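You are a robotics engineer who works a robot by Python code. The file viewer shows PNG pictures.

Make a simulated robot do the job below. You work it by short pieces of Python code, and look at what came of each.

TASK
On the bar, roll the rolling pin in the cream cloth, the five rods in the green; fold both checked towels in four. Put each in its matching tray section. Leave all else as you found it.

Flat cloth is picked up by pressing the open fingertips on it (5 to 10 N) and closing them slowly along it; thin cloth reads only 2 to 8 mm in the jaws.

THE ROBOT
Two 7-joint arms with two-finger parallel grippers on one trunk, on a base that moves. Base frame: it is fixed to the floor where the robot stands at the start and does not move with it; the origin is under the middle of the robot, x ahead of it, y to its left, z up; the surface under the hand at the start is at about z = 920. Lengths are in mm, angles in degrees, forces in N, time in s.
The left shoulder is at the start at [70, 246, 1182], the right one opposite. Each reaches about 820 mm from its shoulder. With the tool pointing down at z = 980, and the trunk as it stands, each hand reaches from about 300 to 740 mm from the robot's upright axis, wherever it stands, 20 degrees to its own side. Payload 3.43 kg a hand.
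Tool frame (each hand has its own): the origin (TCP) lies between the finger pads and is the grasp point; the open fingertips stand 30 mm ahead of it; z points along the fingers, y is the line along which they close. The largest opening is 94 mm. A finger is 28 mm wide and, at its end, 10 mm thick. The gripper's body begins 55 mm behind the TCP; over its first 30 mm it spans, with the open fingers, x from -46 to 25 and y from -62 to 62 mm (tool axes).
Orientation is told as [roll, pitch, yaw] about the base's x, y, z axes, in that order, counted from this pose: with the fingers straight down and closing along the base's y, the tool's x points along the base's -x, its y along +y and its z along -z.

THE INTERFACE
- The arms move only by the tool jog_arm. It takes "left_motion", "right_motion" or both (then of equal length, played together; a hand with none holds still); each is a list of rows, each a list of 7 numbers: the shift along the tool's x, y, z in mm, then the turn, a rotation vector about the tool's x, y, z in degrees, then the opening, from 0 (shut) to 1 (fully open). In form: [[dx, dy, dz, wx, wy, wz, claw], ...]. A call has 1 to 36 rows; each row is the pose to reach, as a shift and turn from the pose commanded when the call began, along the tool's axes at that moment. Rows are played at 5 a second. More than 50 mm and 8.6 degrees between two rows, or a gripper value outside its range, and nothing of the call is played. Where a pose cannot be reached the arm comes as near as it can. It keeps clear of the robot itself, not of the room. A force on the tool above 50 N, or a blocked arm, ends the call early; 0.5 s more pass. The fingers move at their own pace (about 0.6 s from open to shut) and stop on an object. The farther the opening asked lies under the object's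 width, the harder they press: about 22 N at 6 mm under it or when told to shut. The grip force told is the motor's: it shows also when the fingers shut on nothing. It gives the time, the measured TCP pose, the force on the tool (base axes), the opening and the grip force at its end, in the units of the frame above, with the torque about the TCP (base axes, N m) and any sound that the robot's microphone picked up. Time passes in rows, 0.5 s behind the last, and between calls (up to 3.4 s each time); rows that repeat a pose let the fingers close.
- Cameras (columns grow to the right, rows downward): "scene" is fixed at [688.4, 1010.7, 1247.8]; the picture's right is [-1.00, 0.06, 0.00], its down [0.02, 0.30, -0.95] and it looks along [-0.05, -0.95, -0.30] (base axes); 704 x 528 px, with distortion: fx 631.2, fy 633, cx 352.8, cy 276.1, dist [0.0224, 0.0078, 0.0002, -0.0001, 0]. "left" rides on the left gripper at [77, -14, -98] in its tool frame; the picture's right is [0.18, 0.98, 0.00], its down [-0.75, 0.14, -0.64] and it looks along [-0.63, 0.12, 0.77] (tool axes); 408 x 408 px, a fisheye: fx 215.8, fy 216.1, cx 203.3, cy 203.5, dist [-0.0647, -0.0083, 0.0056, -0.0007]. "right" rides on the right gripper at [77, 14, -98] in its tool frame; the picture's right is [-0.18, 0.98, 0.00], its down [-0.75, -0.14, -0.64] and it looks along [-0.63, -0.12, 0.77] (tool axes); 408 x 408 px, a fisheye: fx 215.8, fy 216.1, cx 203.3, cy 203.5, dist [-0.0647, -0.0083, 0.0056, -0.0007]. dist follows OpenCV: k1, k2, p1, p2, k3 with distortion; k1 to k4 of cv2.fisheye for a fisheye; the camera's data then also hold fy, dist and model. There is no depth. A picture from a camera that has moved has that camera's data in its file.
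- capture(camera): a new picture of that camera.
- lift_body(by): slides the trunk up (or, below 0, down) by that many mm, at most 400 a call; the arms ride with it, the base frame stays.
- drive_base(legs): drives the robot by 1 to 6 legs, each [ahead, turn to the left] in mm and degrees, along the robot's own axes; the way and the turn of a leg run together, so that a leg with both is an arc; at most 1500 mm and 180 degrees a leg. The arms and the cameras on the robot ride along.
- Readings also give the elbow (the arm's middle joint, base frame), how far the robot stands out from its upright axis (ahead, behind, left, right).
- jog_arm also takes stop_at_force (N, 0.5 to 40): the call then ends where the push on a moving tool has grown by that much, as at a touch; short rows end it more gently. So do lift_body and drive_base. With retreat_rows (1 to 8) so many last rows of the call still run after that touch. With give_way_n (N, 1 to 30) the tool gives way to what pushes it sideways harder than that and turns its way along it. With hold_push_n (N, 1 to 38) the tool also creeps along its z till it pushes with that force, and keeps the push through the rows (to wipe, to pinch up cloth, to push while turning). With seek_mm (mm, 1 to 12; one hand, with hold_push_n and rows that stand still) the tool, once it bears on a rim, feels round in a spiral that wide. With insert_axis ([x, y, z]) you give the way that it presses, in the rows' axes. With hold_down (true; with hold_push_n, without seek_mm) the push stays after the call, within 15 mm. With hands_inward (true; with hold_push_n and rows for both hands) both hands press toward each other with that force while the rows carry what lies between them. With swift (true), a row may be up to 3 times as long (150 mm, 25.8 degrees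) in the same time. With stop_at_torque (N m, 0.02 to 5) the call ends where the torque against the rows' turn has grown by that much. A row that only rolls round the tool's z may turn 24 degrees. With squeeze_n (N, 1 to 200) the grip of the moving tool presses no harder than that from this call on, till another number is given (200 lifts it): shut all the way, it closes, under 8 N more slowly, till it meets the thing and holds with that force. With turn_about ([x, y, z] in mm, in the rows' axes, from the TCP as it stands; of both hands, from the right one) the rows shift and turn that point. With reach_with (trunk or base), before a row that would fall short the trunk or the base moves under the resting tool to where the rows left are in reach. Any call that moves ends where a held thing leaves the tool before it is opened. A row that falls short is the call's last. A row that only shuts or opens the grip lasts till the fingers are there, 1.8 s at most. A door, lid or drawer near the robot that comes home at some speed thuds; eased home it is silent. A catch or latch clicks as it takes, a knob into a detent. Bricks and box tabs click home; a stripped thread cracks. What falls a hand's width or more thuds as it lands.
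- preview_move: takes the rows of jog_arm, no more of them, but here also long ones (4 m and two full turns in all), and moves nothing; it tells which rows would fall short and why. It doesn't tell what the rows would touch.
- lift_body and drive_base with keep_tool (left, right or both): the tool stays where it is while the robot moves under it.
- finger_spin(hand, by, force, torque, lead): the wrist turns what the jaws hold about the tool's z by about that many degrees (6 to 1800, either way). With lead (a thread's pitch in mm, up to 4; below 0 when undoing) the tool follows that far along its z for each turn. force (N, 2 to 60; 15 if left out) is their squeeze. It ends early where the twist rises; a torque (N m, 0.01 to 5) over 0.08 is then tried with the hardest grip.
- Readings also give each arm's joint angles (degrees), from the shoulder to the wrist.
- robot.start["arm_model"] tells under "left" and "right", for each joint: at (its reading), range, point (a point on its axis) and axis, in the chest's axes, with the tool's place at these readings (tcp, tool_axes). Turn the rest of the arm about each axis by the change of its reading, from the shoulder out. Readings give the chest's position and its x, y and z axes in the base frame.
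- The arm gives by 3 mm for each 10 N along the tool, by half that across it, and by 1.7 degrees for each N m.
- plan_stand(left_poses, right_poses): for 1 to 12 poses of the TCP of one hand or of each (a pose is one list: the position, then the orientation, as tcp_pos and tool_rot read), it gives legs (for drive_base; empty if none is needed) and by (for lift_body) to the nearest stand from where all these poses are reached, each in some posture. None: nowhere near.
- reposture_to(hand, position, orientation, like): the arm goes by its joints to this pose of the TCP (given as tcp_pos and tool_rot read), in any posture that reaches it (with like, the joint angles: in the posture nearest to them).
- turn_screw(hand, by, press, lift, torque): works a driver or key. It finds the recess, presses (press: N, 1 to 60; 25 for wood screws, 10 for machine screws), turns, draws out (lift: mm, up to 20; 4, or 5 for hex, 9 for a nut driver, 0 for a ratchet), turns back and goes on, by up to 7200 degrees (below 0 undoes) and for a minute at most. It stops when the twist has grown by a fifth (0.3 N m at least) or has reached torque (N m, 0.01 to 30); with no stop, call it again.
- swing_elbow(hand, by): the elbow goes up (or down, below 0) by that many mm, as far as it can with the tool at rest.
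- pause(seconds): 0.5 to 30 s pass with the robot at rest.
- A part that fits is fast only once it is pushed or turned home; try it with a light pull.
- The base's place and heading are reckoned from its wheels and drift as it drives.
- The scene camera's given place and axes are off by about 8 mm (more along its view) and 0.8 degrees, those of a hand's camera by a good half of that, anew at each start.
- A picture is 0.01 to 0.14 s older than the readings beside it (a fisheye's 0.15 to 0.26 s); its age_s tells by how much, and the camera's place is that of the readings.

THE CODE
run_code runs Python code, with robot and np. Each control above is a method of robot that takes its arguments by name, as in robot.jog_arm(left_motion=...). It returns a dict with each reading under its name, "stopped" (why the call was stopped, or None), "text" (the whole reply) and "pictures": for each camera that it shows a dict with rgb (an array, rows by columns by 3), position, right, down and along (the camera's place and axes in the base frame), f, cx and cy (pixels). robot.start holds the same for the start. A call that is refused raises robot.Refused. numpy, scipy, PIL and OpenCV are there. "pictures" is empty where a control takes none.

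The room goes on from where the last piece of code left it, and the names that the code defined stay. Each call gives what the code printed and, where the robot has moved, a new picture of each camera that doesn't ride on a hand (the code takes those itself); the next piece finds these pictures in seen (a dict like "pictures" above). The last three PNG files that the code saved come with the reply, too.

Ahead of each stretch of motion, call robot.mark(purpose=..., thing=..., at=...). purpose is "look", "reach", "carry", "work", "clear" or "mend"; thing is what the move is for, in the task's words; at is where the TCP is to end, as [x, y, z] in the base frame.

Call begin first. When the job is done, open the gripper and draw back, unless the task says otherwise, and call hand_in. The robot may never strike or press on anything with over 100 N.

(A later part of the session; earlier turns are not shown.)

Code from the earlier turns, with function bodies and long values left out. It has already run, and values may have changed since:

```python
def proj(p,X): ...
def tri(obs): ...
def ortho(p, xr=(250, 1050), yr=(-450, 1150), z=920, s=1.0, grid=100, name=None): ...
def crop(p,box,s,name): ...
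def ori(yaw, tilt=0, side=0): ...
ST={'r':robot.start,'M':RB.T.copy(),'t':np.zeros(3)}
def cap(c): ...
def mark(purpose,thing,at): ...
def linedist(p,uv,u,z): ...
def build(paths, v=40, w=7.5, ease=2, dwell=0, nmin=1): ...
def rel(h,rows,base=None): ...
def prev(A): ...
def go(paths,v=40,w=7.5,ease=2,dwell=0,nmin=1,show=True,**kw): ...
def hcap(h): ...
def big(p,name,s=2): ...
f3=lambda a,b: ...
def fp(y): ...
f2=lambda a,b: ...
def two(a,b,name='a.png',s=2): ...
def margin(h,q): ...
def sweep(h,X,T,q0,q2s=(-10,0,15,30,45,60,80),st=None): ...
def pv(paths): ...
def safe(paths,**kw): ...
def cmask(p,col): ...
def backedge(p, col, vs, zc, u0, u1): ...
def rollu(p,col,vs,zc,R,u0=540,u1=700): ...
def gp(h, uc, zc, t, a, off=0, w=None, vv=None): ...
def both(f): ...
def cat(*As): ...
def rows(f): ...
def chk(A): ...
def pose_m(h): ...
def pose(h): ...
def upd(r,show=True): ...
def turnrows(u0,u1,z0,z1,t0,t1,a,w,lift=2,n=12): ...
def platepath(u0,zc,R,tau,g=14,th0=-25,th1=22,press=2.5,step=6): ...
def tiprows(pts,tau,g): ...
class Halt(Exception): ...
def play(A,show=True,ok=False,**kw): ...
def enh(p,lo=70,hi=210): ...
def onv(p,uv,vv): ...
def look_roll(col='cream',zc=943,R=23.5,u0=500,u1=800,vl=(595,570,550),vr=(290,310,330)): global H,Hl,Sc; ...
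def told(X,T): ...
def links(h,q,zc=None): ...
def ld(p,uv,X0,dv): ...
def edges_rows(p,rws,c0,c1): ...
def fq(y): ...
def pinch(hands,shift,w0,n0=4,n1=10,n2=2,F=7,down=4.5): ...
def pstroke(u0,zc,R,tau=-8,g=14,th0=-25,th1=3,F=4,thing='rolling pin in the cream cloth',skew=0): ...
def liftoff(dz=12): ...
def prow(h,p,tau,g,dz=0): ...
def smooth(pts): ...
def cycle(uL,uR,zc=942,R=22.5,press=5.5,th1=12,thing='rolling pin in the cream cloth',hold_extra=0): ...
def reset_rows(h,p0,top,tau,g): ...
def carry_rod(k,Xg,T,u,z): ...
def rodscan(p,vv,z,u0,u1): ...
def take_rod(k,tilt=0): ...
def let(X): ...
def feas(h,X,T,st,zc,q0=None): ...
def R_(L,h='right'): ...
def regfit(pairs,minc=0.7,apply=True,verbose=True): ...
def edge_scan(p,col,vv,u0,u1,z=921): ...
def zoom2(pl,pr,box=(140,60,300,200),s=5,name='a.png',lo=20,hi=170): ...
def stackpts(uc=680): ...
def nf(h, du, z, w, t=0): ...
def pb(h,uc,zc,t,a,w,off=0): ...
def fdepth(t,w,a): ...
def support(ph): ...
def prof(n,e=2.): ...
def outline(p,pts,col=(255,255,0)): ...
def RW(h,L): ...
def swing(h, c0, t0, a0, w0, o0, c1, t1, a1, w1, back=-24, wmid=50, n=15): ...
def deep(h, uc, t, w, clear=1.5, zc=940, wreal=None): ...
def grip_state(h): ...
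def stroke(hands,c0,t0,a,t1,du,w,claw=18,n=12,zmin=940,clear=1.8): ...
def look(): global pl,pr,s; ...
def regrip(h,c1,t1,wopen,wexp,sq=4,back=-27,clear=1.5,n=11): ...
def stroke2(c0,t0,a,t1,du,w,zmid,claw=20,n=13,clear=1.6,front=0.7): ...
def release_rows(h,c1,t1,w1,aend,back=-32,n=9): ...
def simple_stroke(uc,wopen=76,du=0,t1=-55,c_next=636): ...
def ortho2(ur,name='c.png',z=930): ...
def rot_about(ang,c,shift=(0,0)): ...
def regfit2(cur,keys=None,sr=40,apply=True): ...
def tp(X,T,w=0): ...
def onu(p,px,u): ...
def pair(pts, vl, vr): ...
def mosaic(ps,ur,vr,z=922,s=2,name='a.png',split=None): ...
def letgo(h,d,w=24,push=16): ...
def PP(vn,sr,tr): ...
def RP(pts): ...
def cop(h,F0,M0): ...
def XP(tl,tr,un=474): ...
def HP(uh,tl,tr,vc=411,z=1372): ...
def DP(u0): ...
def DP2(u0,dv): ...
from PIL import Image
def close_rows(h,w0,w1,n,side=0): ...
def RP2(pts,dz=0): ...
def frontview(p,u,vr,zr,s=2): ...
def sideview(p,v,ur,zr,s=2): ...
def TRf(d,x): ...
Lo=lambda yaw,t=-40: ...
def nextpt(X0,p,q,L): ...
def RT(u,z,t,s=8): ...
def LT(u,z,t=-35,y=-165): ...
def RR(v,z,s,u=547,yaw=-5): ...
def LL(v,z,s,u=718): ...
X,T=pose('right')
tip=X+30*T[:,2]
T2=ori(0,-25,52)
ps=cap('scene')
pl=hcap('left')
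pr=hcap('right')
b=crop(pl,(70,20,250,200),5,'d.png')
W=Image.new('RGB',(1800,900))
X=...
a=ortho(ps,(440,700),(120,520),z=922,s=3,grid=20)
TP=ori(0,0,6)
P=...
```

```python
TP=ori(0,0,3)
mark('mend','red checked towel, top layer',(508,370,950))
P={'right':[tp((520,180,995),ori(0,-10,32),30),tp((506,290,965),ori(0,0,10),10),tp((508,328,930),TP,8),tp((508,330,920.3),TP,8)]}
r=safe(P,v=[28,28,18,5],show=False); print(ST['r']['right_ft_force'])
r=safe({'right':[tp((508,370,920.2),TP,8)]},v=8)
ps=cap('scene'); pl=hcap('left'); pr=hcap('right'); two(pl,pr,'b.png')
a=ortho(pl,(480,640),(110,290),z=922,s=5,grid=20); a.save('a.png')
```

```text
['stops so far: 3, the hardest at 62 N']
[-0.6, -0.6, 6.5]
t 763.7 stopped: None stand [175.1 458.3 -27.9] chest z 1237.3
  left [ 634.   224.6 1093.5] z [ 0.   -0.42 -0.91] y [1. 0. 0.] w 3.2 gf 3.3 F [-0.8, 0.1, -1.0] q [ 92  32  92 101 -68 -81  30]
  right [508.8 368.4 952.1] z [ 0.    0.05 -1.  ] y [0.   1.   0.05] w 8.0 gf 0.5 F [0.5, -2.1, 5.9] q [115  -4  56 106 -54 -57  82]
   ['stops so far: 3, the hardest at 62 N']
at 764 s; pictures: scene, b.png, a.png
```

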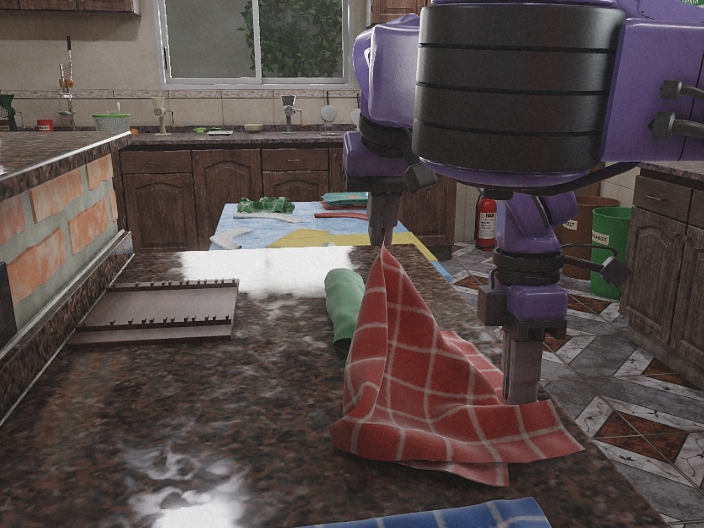

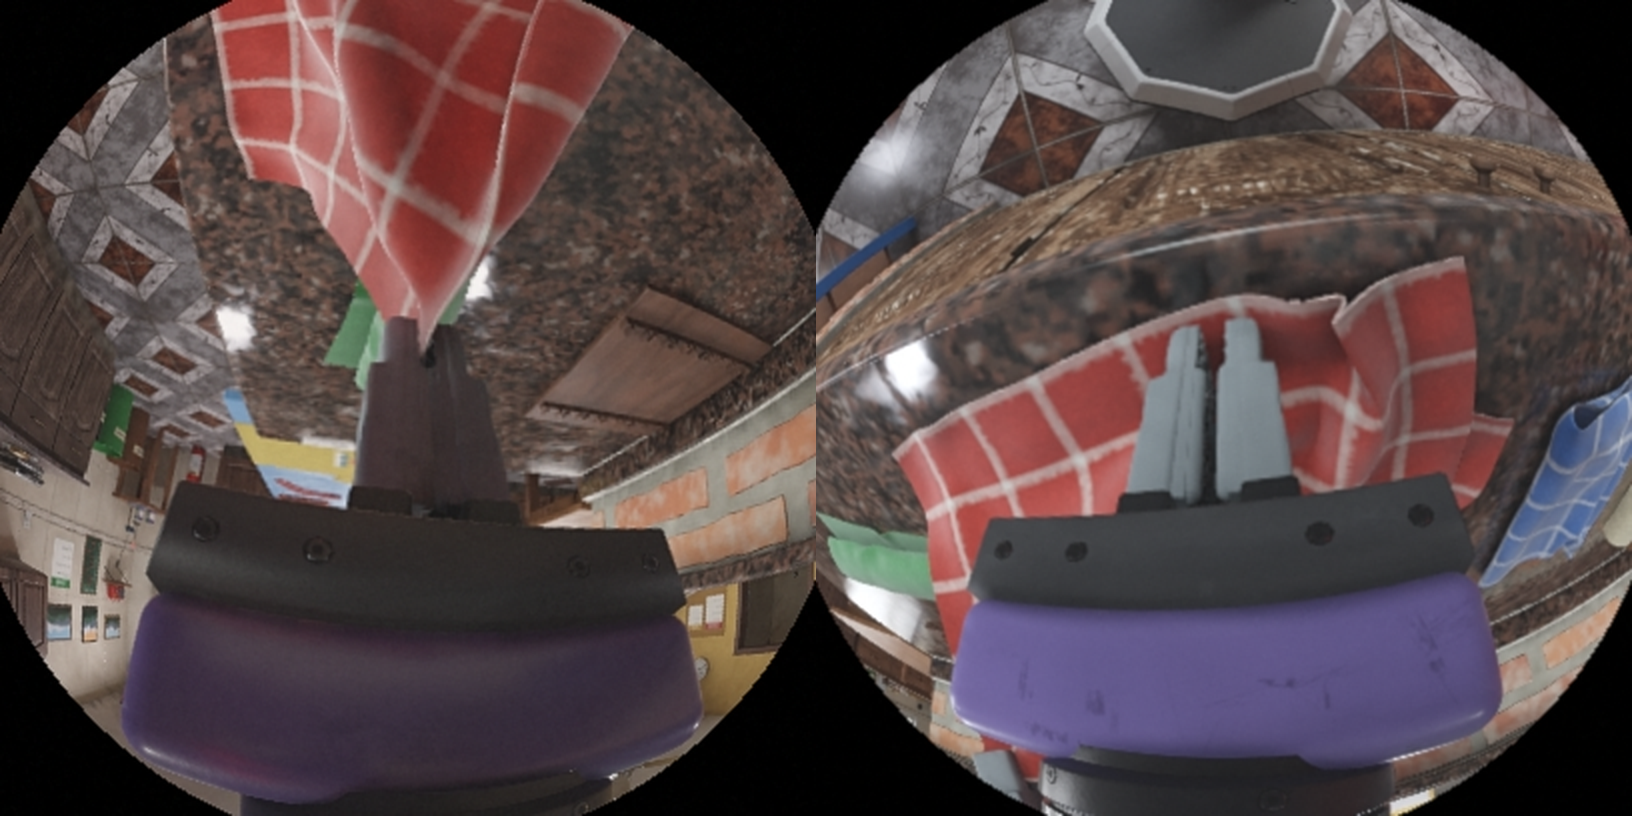

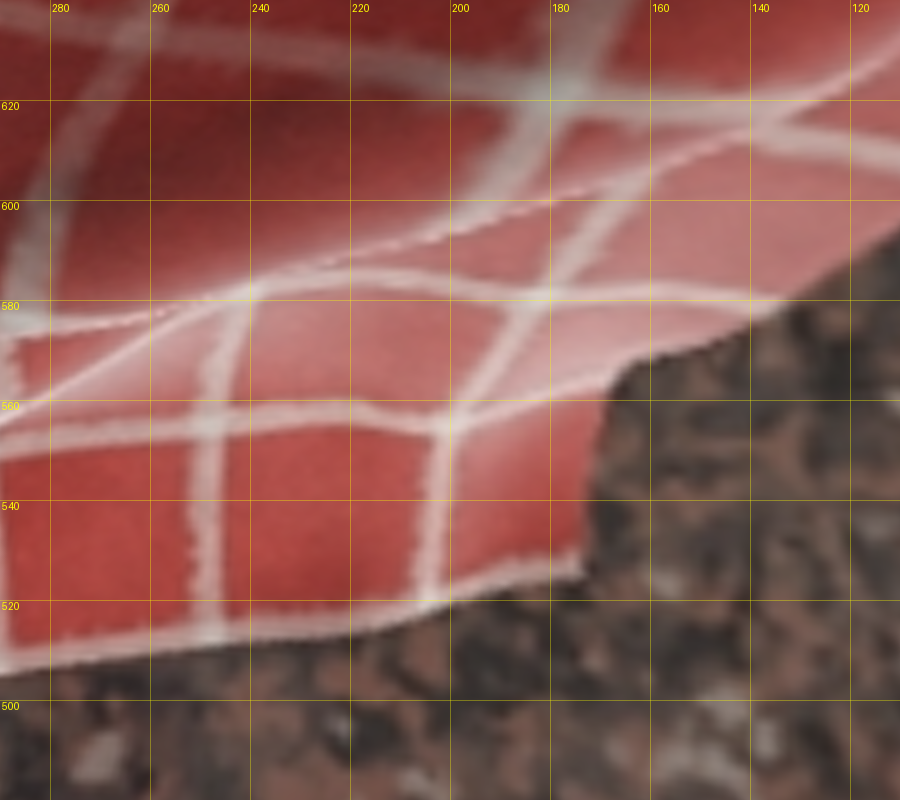

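```python
r=safe({'right':[tp((511,386,920.2),TP,8)]},v=6)
ps=cap('scene'); pl=hcap('left'); pr=hcap('right')
a=ortho(pl,(480,640),(110,290),z=922,s=5,grid=20); b=crop(pr,(20,170,140,330),6,'d.png')
W=Image.new('RGB',(1620,960)); W.paste(a,(0,0)); W.paste(b,(900,0)); W.save('a.png')
```

```text
t 765.5 stopped: None stand [175.1 458.3 -27.9] chest z 1237.3
  left [ 633.9  224.7 1093.6] z [ 0.   -0.42 -0.91] y [1. 0. 0.] w 3.2 gf 2.9 F [-0.6, 0.0, -0.8] q [ 92  32  92 101 -68 -81  30]
  right [511.6 384.6 952.1] z [ 0.    0.05 -1.  ] y [0.   1.   0.05] w 8.0 gf 0.7 F [-0.7, -1.7, 6.5] q [115  -7  57 104 -53 -57  83]
   ['stops so far: 3, the hardest at 62 N']
at 766 s; pictures: scene, d.png, a.png
```

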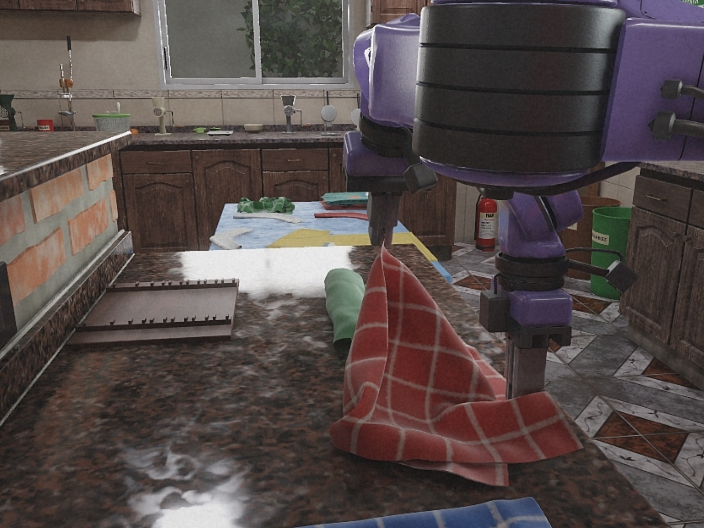

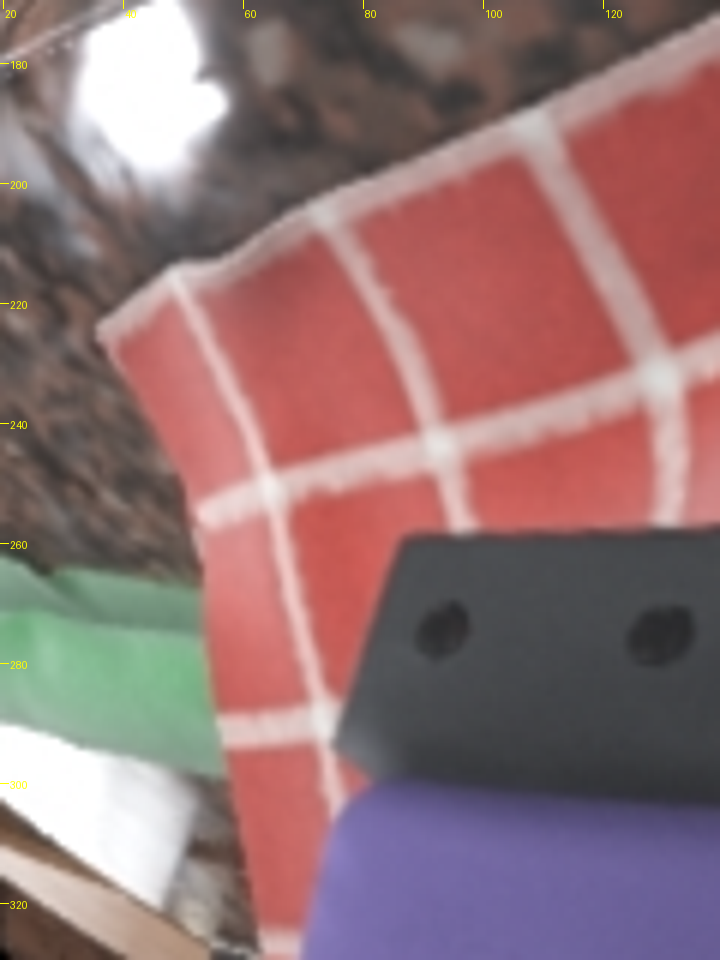

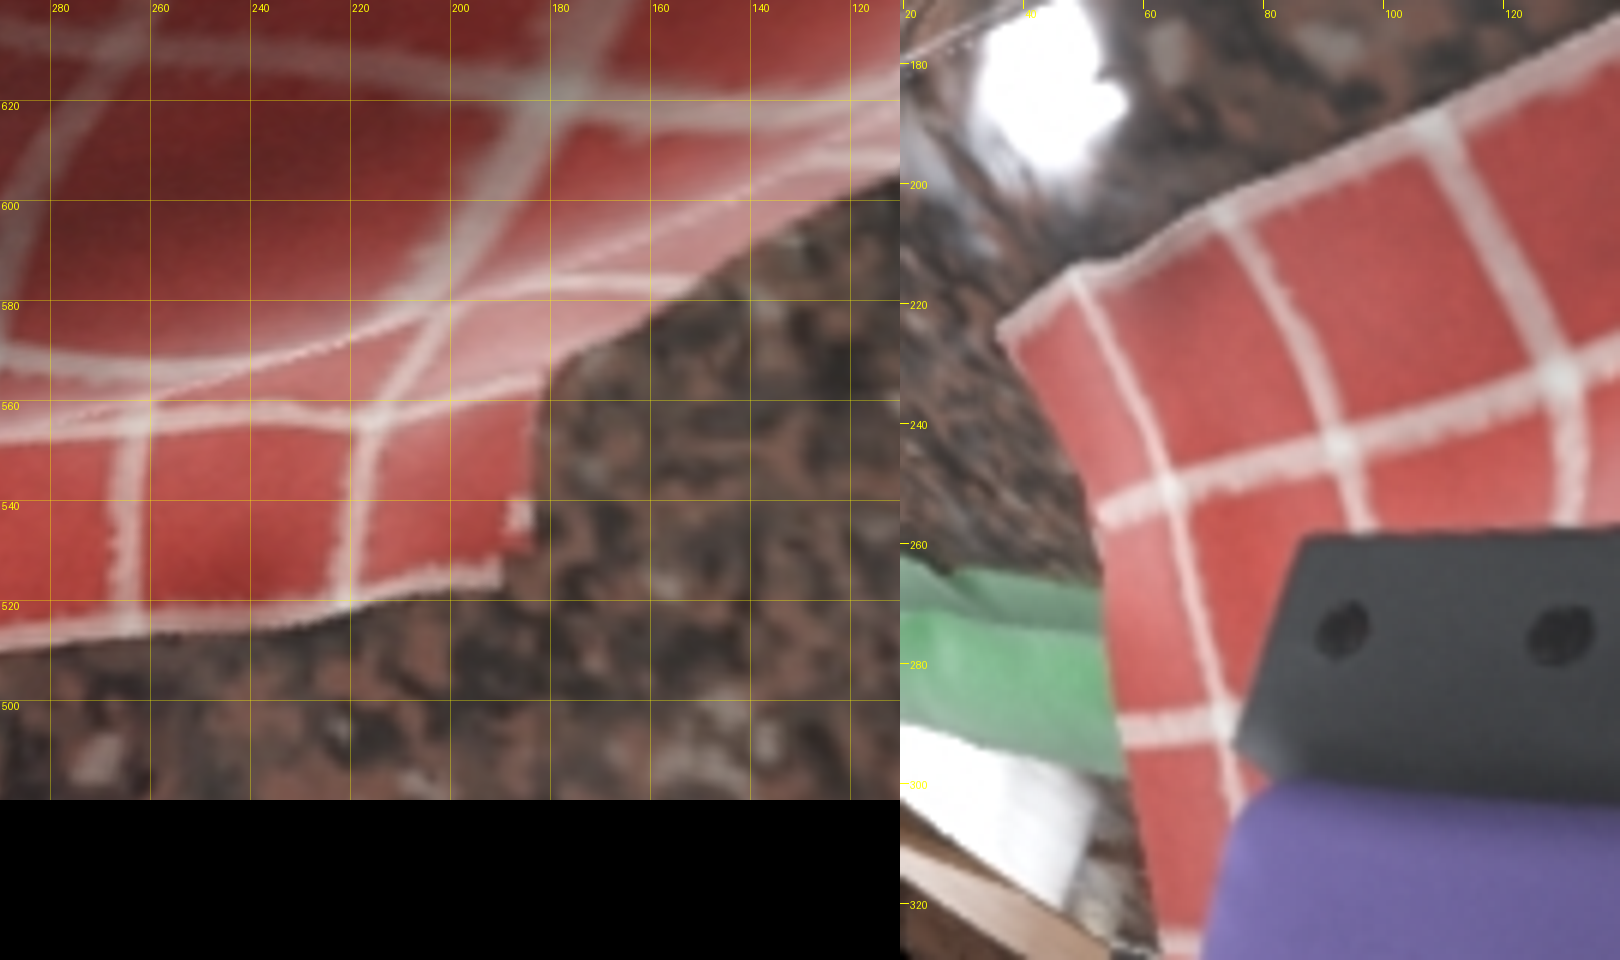

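```python
T2=ori(0,-28,54)
mark('reach','red checked towel, open corners',(565,125,985))
P={'right':[tp((511,386,935),TP,8),tp((505,300,985),ori(0,0,12),25),tp((520,175,995),ori(0,-14,38),50),tp((560,135,972),T2,56)],
   'left':[LL(212,1066,-25,634),LL(212,1070,-25,631),LL(212,1078,-25,624),LL(212,1082,-25,620)]}
r=safe(P,v=[8,28,28,16],dwell=1)
ps=cap('scene'); pl=hcap('left'); pr=hcap('right'); two(pl,pr,'b.png')
a=crop(pr,(150,70,330,250),5,'d.png'); b=crop(pl,(70,20,250,200),5,'d.png')
W=Image.new('RGB',(1800,900)); W.paste(b,(0,0)); W.paste(a,(900,0)); W.save('d.png')
```

```text
t 769.3 stopped: None stand [175.1 458.3 -27.9] chest z 1238.2
  left [ 620.4  225.2 1108.7] z [ 0.   -0.42 -0.91] y [ 1. -0.  0.] w 3.2 gf 3.5 F [0.4, -0.8, -1.3] q [ 94  32  92 104 -66 -82  33]
  right [551.6 110.6 987.8] z [ 0.28  0.81 -0.52] y [-0.38  0.59  0.72] w 55.8 gf 0.1 F [-0.2, 1.4, 1.5] q [ 82  55  76  92 -13 -64 -20]
   ['stops so far: 3, the hardest at 62 N']
at 769 s; pictures: scene, b.png, d.png
```

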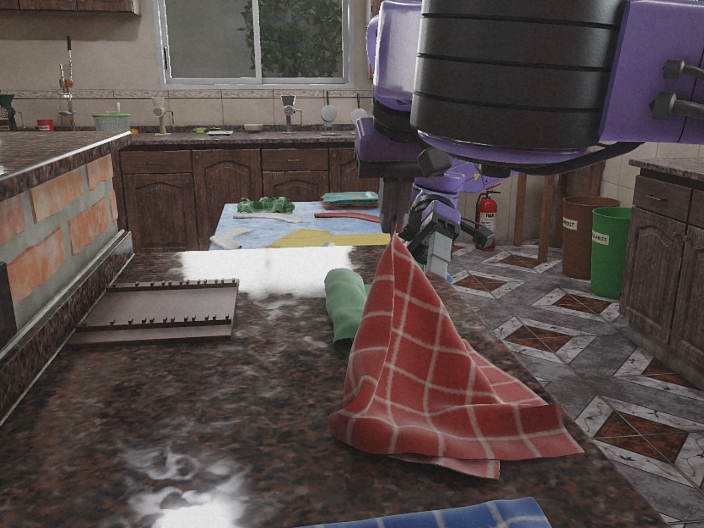

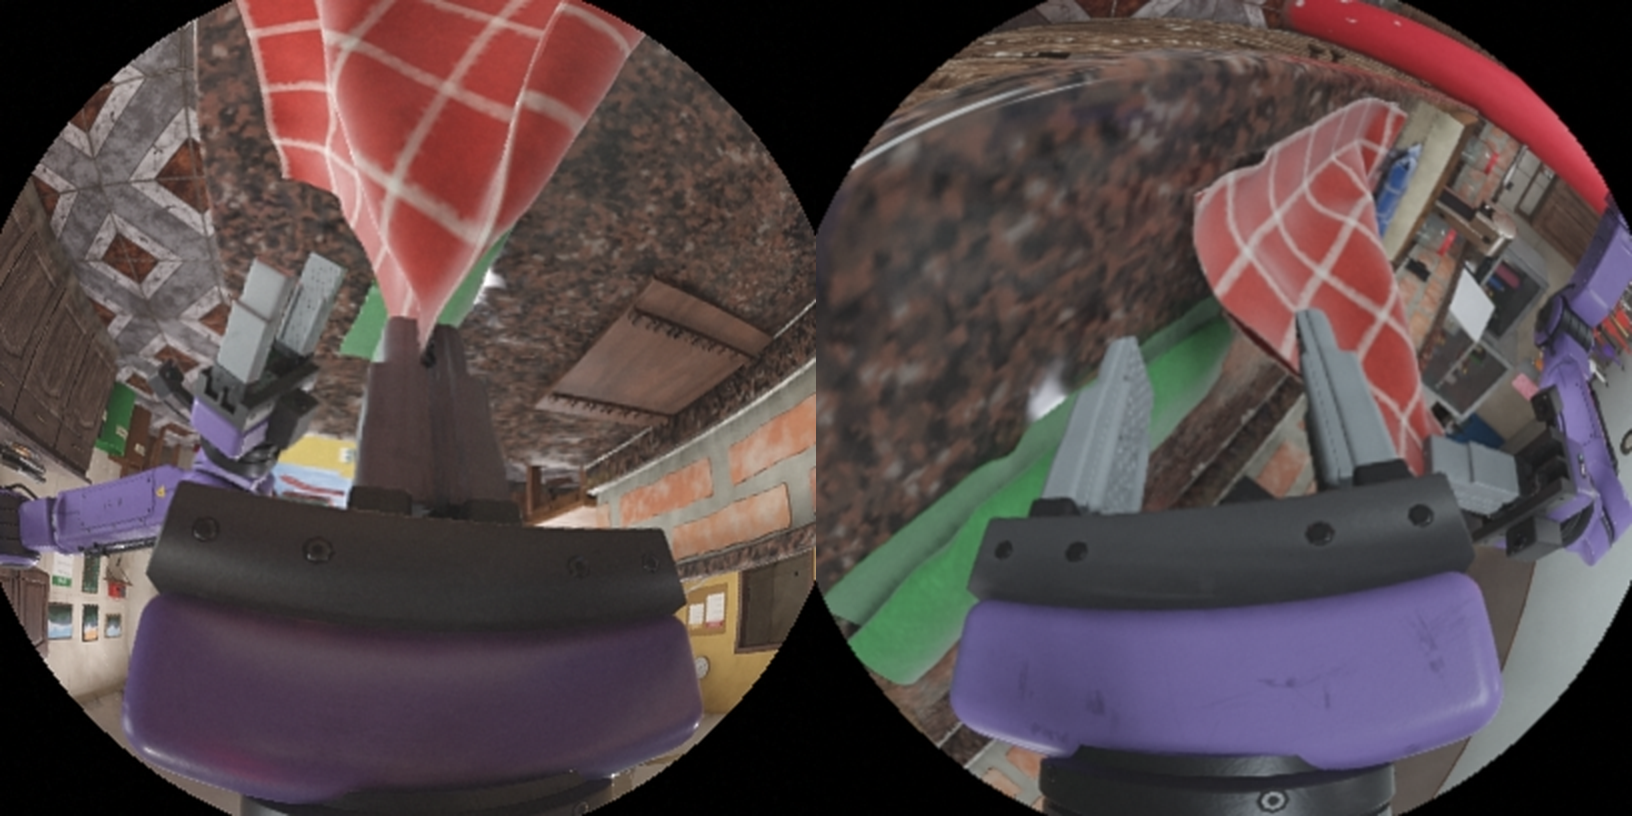

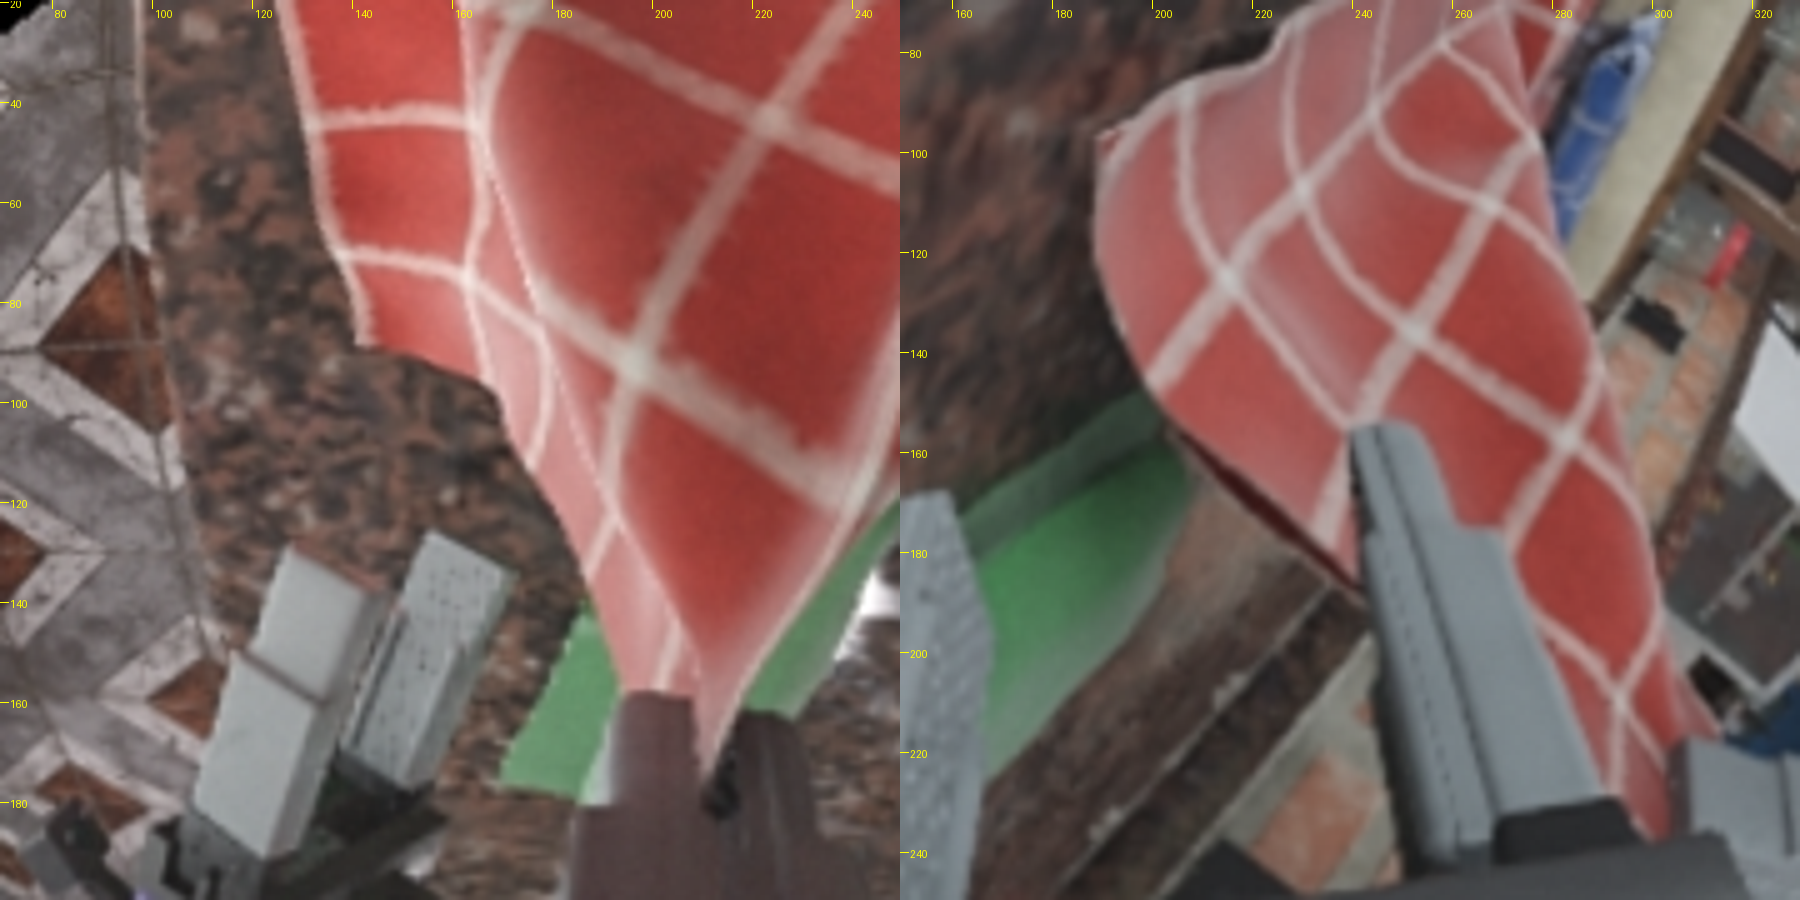

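```python
for n,o in {'C':[(pr,190,104),(pl,142,88)],'S2':[(pr,201,147),(pl,168,97)],'S3':[(pr,234,177),(pl,176,113)],'s1b':[(pr,207,88),(pl,137,70)],'s1S2':[(pr,216,125),(pl,163,75)],'s1S3':[(pr,240,154),(pl,179,89)],'s2S2':[(pr,230,107),(pl,165,45)],'s2S3':[(pr,253,136),(pl,177,80)]}.items():
    X,e=tri(o); print(n,np.round(X),np.round(e,1).tolist())
for q in [(203,155),(220,171),(238,187)]: print(q,[np.round(onv(pr,q,v)) for v in(180,190,200)])
a=ortho(pl,(480,660),(110,290),z=921,s=5,grid=20); a.save('a.png')
```

```text
C [534. 169. 927.] [[0.2, -0.5], [0.3, 0.2]]
S2 [573. 173. 946.] [[-0.1, 0.2], [-0.1, -0.1]]
S3 [589. 180. 984.] [[-0.0, 0.2], [-0.1, -0.1]]
s1b [526. 197. 923.] [[0.6, -1.0], [0.8, 0.3]]
s1S2 [564. 202. 940.] [[0.1, -0.2], [0.1, 0.1]]
s1S3 [586. 208. 974.] [[-0.5, 1.9], [-1.3, -1.3]]
s2S2 [560. 243. 932.] [[-0.2, 0.3], [-0.3, -0.2]]
s2S3 [577. 225. 975.] [[-2.6, 7.8], [-6.7, -5.3]]
(203, 155) [array([587., 180., 947.]), array([597., 190., 942.]), array([607., 200., 938.])]
(220, 171) [array([592., 180., 969.]), array([603., 190., 966.]), array([613., 200., 963.])]
(238, 187) [array([596., 180., 992.]), array([607., 190., 991.]), array([617., 200., 989.])]
at 769 s; pictures: a.png
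```

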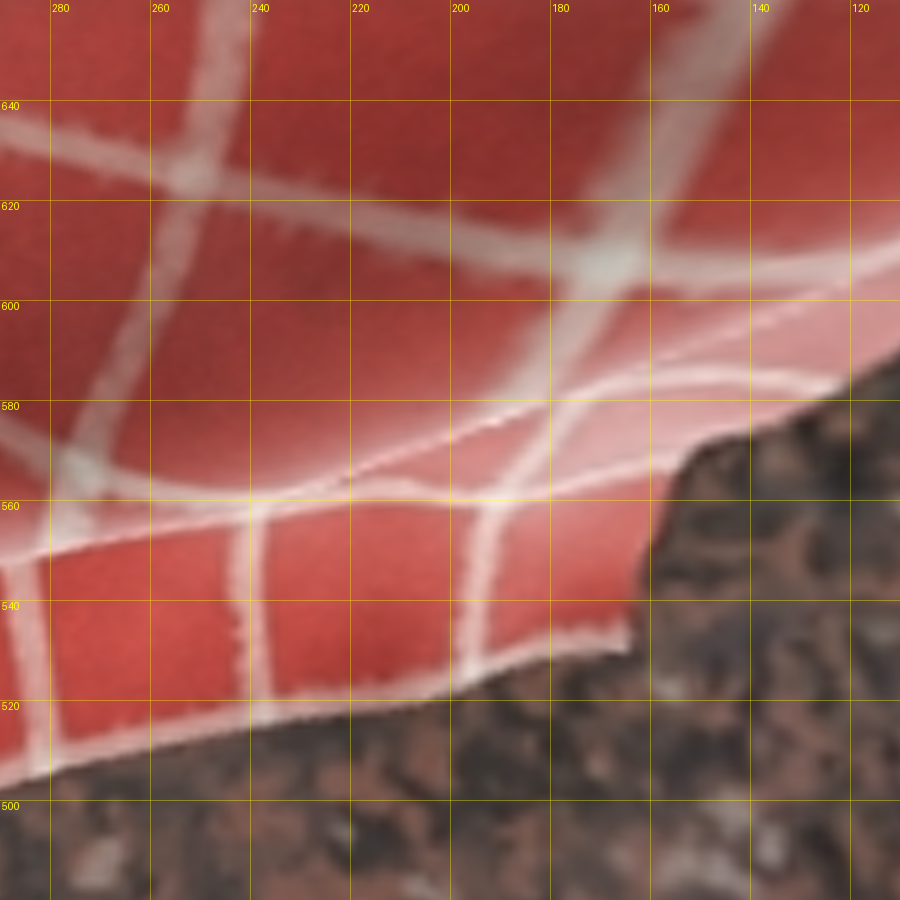

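```python
T3=ori(0,-35,54)
def LW(L,w,T=T3): return tp(np.array(L,float)+w/2*T[:,1],T,w)
r=safe({'right':[LW((599,155,942),52),LW((599,200,939),50),LW((590,216,939),48)]},v=[12,9,7],stop_at_force=6,dwell=1)
ps=cap('scene'); pl=hcap('left'); pr=hcap('right'); two(pl,pr,'b.png')
a=crop(pr,(120,80,300,260),5,'d.png'); b=crop(pl,(70,20,250,200),5,'d.png')
W=Image.new('RGB',(1800,900)); W.paste(b,(0,0)); W.paste(a,(900,0)); W.save('d.png')
```

```text
t 774.2 stopped: None stand [175.1 458.3 -27.9] chest z 1237.6
  left [ 620.4  225.3 1108.7] z [ 0.   -0.42 -0.91] y [ 1. -0.  0.] w 3.2 gf 2.4 F [0.2, -0.9, -1.2] q [ 94  32  92 103 -66 -82  33]
  right [569.  205.5 968.8] z [ 0.34  0.81 -0.48] y [-0.46  0.59  0.66] w 49.8 gf 0.2 F [0.1, 1.0, 0.9] q [ 78  48  76 100 -22 -44 -27]
   ['stops so far: 3, the hardest at 62 N']
at 774 s; pictures: scene, b.png, d.png
```

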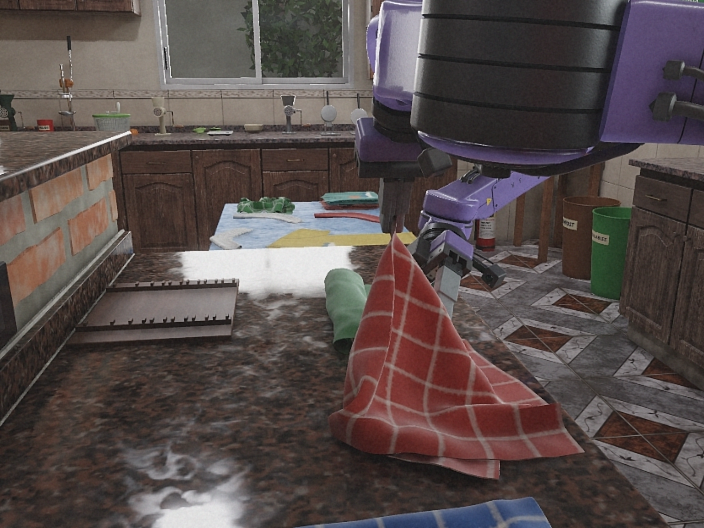

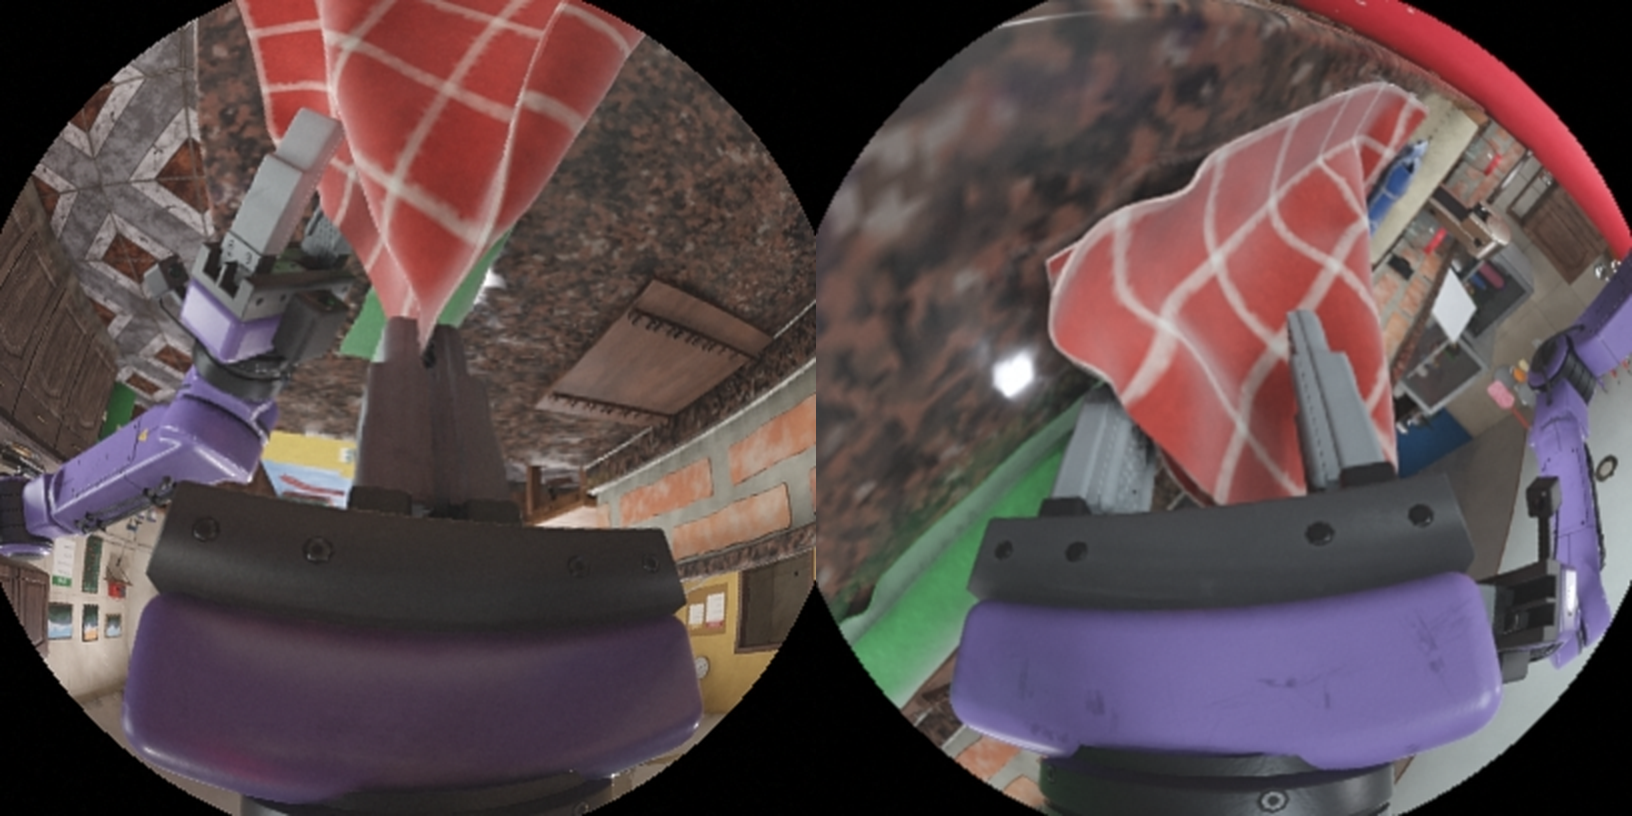

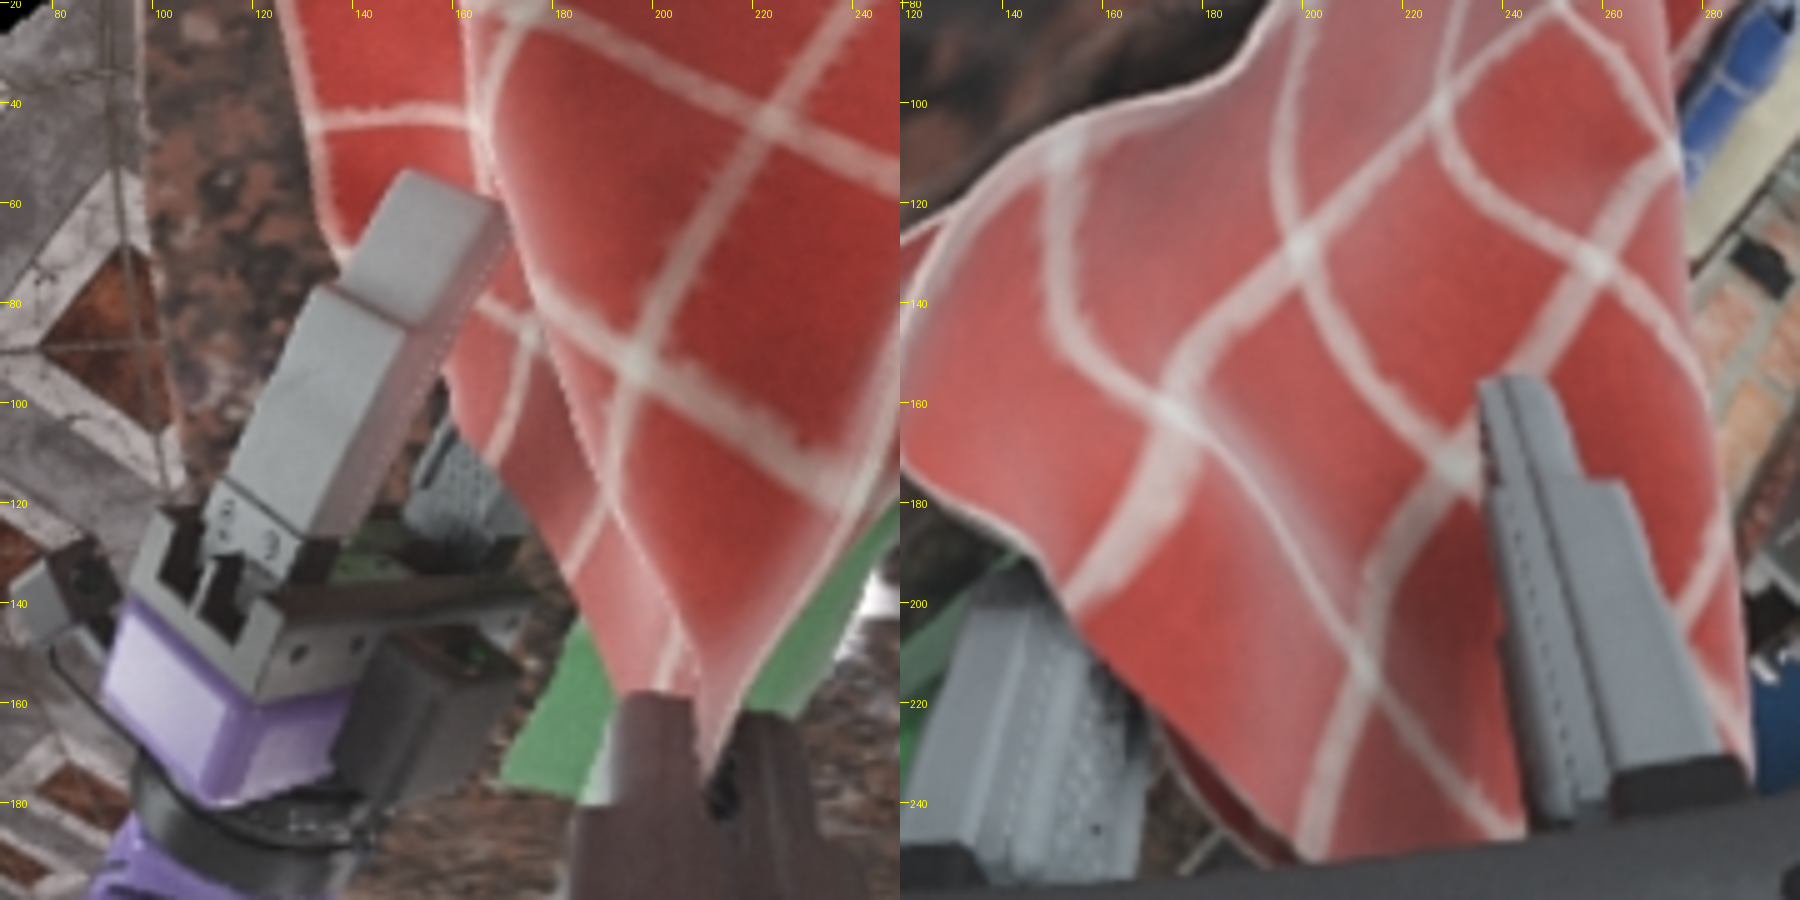

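```python
mark('work','red checked towel, open corners',(575,195,962))
P={'right':[LW((586,218,940),48),LW((585,218,944),24),LW((585,218,948),0)],'left':[LL(212,1093,-25,622),LL(212,1094,-25,622),LL(212,1095,-25,622)]}
A=build(P,v=[6,5,5],ease=1,dwell=2)
if chk(A): r=play(A,ok=True)
ps=cap('scene'); pl=hcap('left'); pr=hcap('right'); two(pl,pr,'b.png')
a=crop(pr,(120,80,300,260),5,'d.png'); b=crop(pl,(70,20,250,200),5,'d.png')
W=Image.new('RGB',(1800,900)); W.paste(b,(0,0)); W.paste(a,(900,0)); W.save('d.png')
```

```text
t 776.1 stopped: None stand [175.1 458.3 -27.9] chest z 1237.3
  left [ 621.7  223.8 1121.9] z [ 0.   -0.42 -0.91] y [ 1. -0.  0.] w 3.2 gf 2.8 F [-0.4, 0.2, -1.9] q [ 95  32  94 102 -64 -84  33]
  right [575.  194.1 963. ] z [ 0.34  0.81 -0.48] y [-0.46  0.59  0.66] w 7.2 gf 20.4 F [-0.4, 1.6, 2.0] q [ 77  48  77  97 -20 -46 -28]
   ['stops so far: 3, the hardest at 62 N']
at 776 s; pictures: scene, b.png, d.png
```

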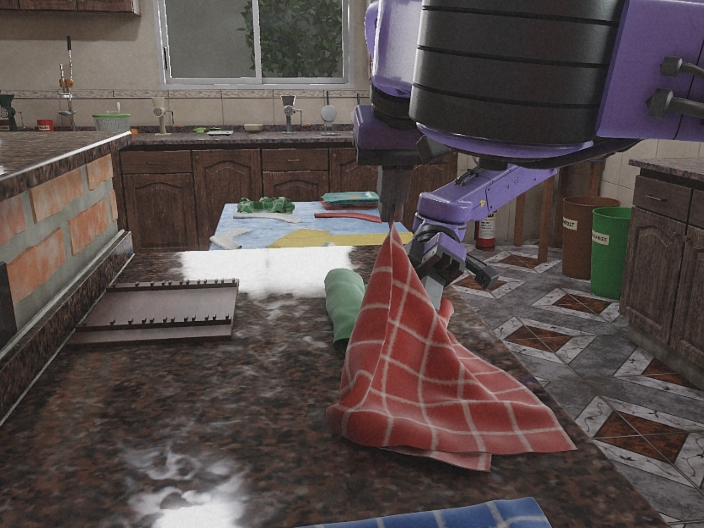

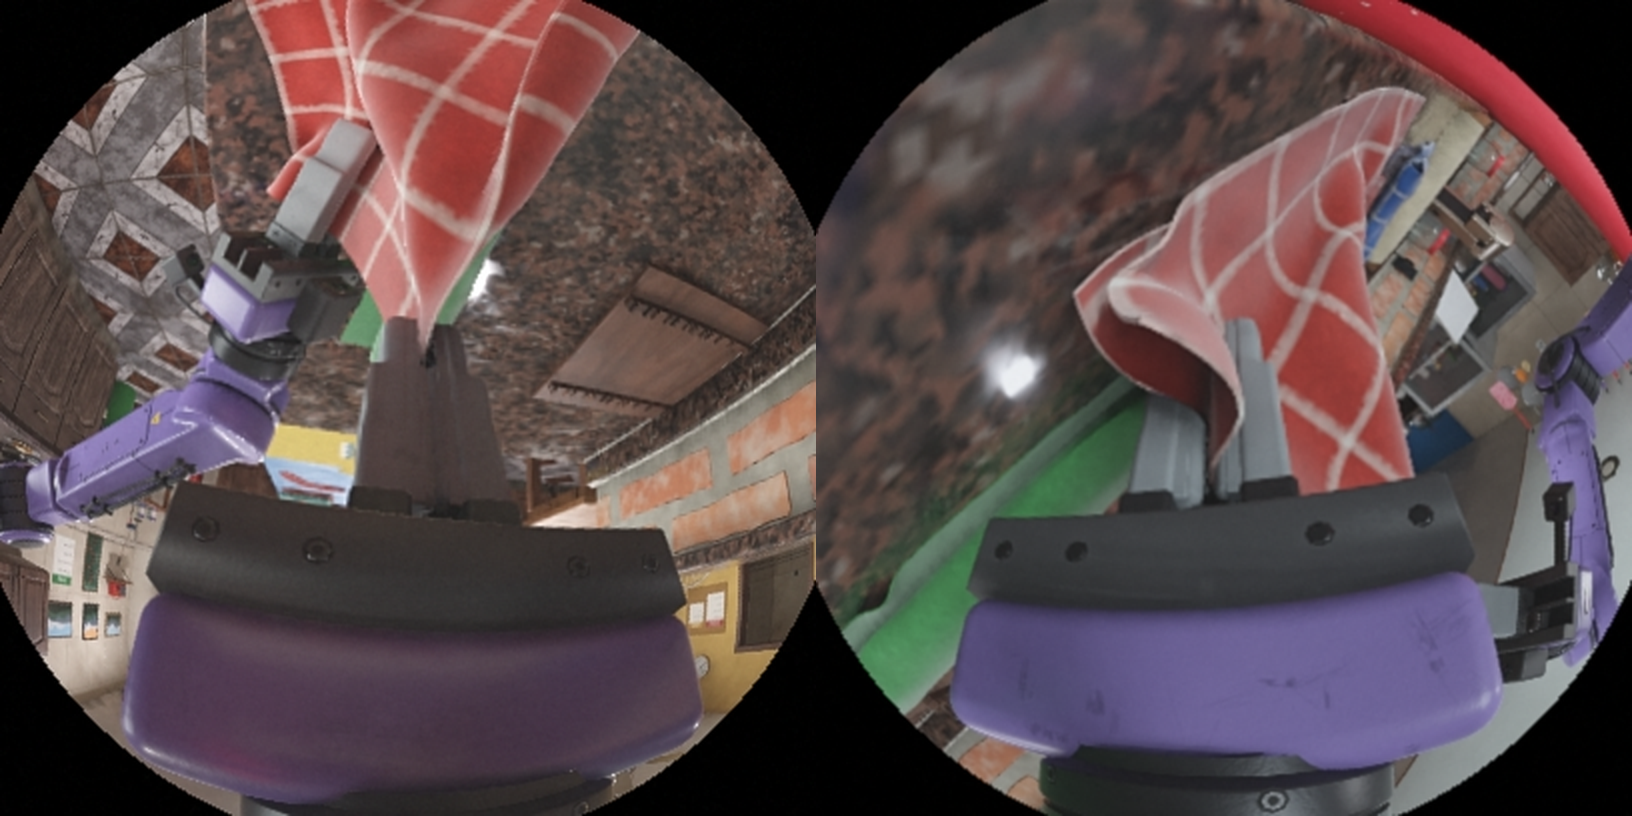

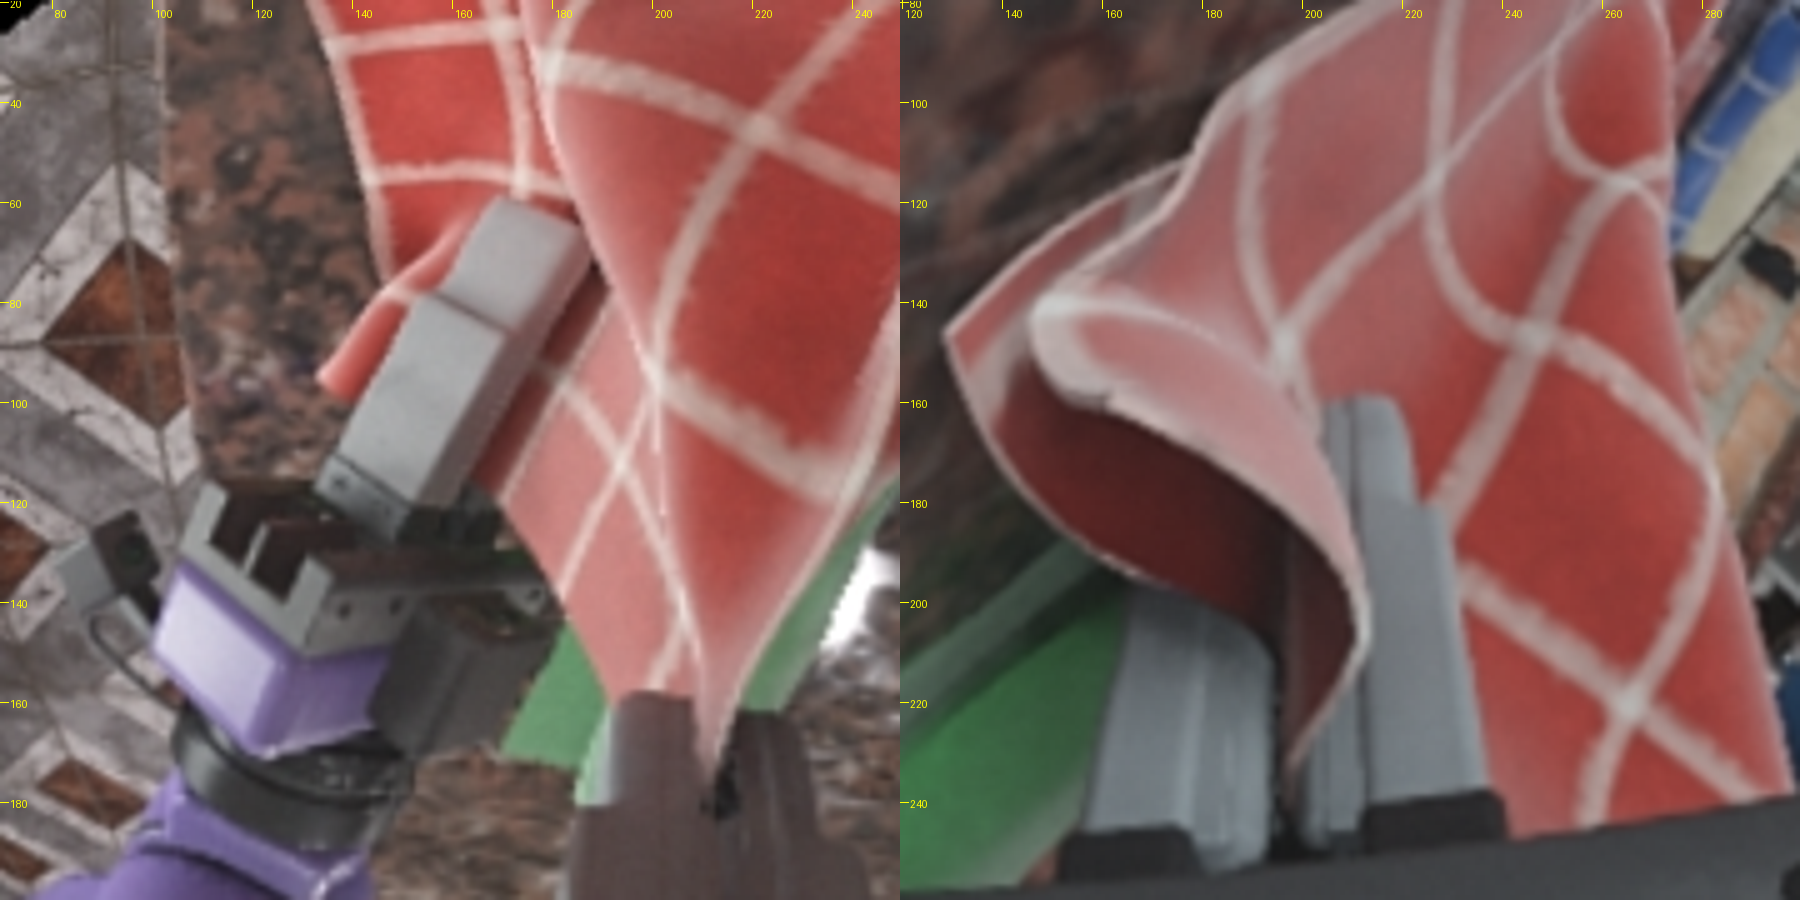

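```python
mark('work','red checked towel, second fold',(575,308,1262))
P={'right':[tp((578,228,985),ori(0,-33,52),0),tp((570,255,1075),ori(0,-22,42),0),tp((572,295,1170),ori(0,-8,30),0),tp((575,320,1238),ori(0,0,22),0)],
   'left':[LL(220,1112,-26,636),LL(243,1150,-28,678),LL(280,1205,-30,697),LL(302,1254,-32,702)]}
r=safe(P,v=[14,20,22,20],dwell=2)
ps=cap('scene'); pl=hcap('left'); pr=hcap('right'); two(pl,pr,'b.png')
```

```text
t 780.4 stopped: None stand [175.1 458.3 -27.9] chest z 1237.5
  left [ 702.6  319.7 1279.6] z [-0.01 -0.53 -0.85] y [ 1. -0. -0.] w 3.4 gf 3.5 F [-1.3, -0.3, -0.9] q [106  47 103  96 -41 -98  21]
  right [ 574.5  310.1 1265. ] z [ 0.    0.38 -0.93] y [0.   0.93 0.38] w 7.2 gf 19.9 F [0.4, 0.5, -0.8] q [136  15  68  87   0 -90  57]
   ['stops so far: 3, the hardest at 62 N']
at 780 s; pictures: scene, b.png
```

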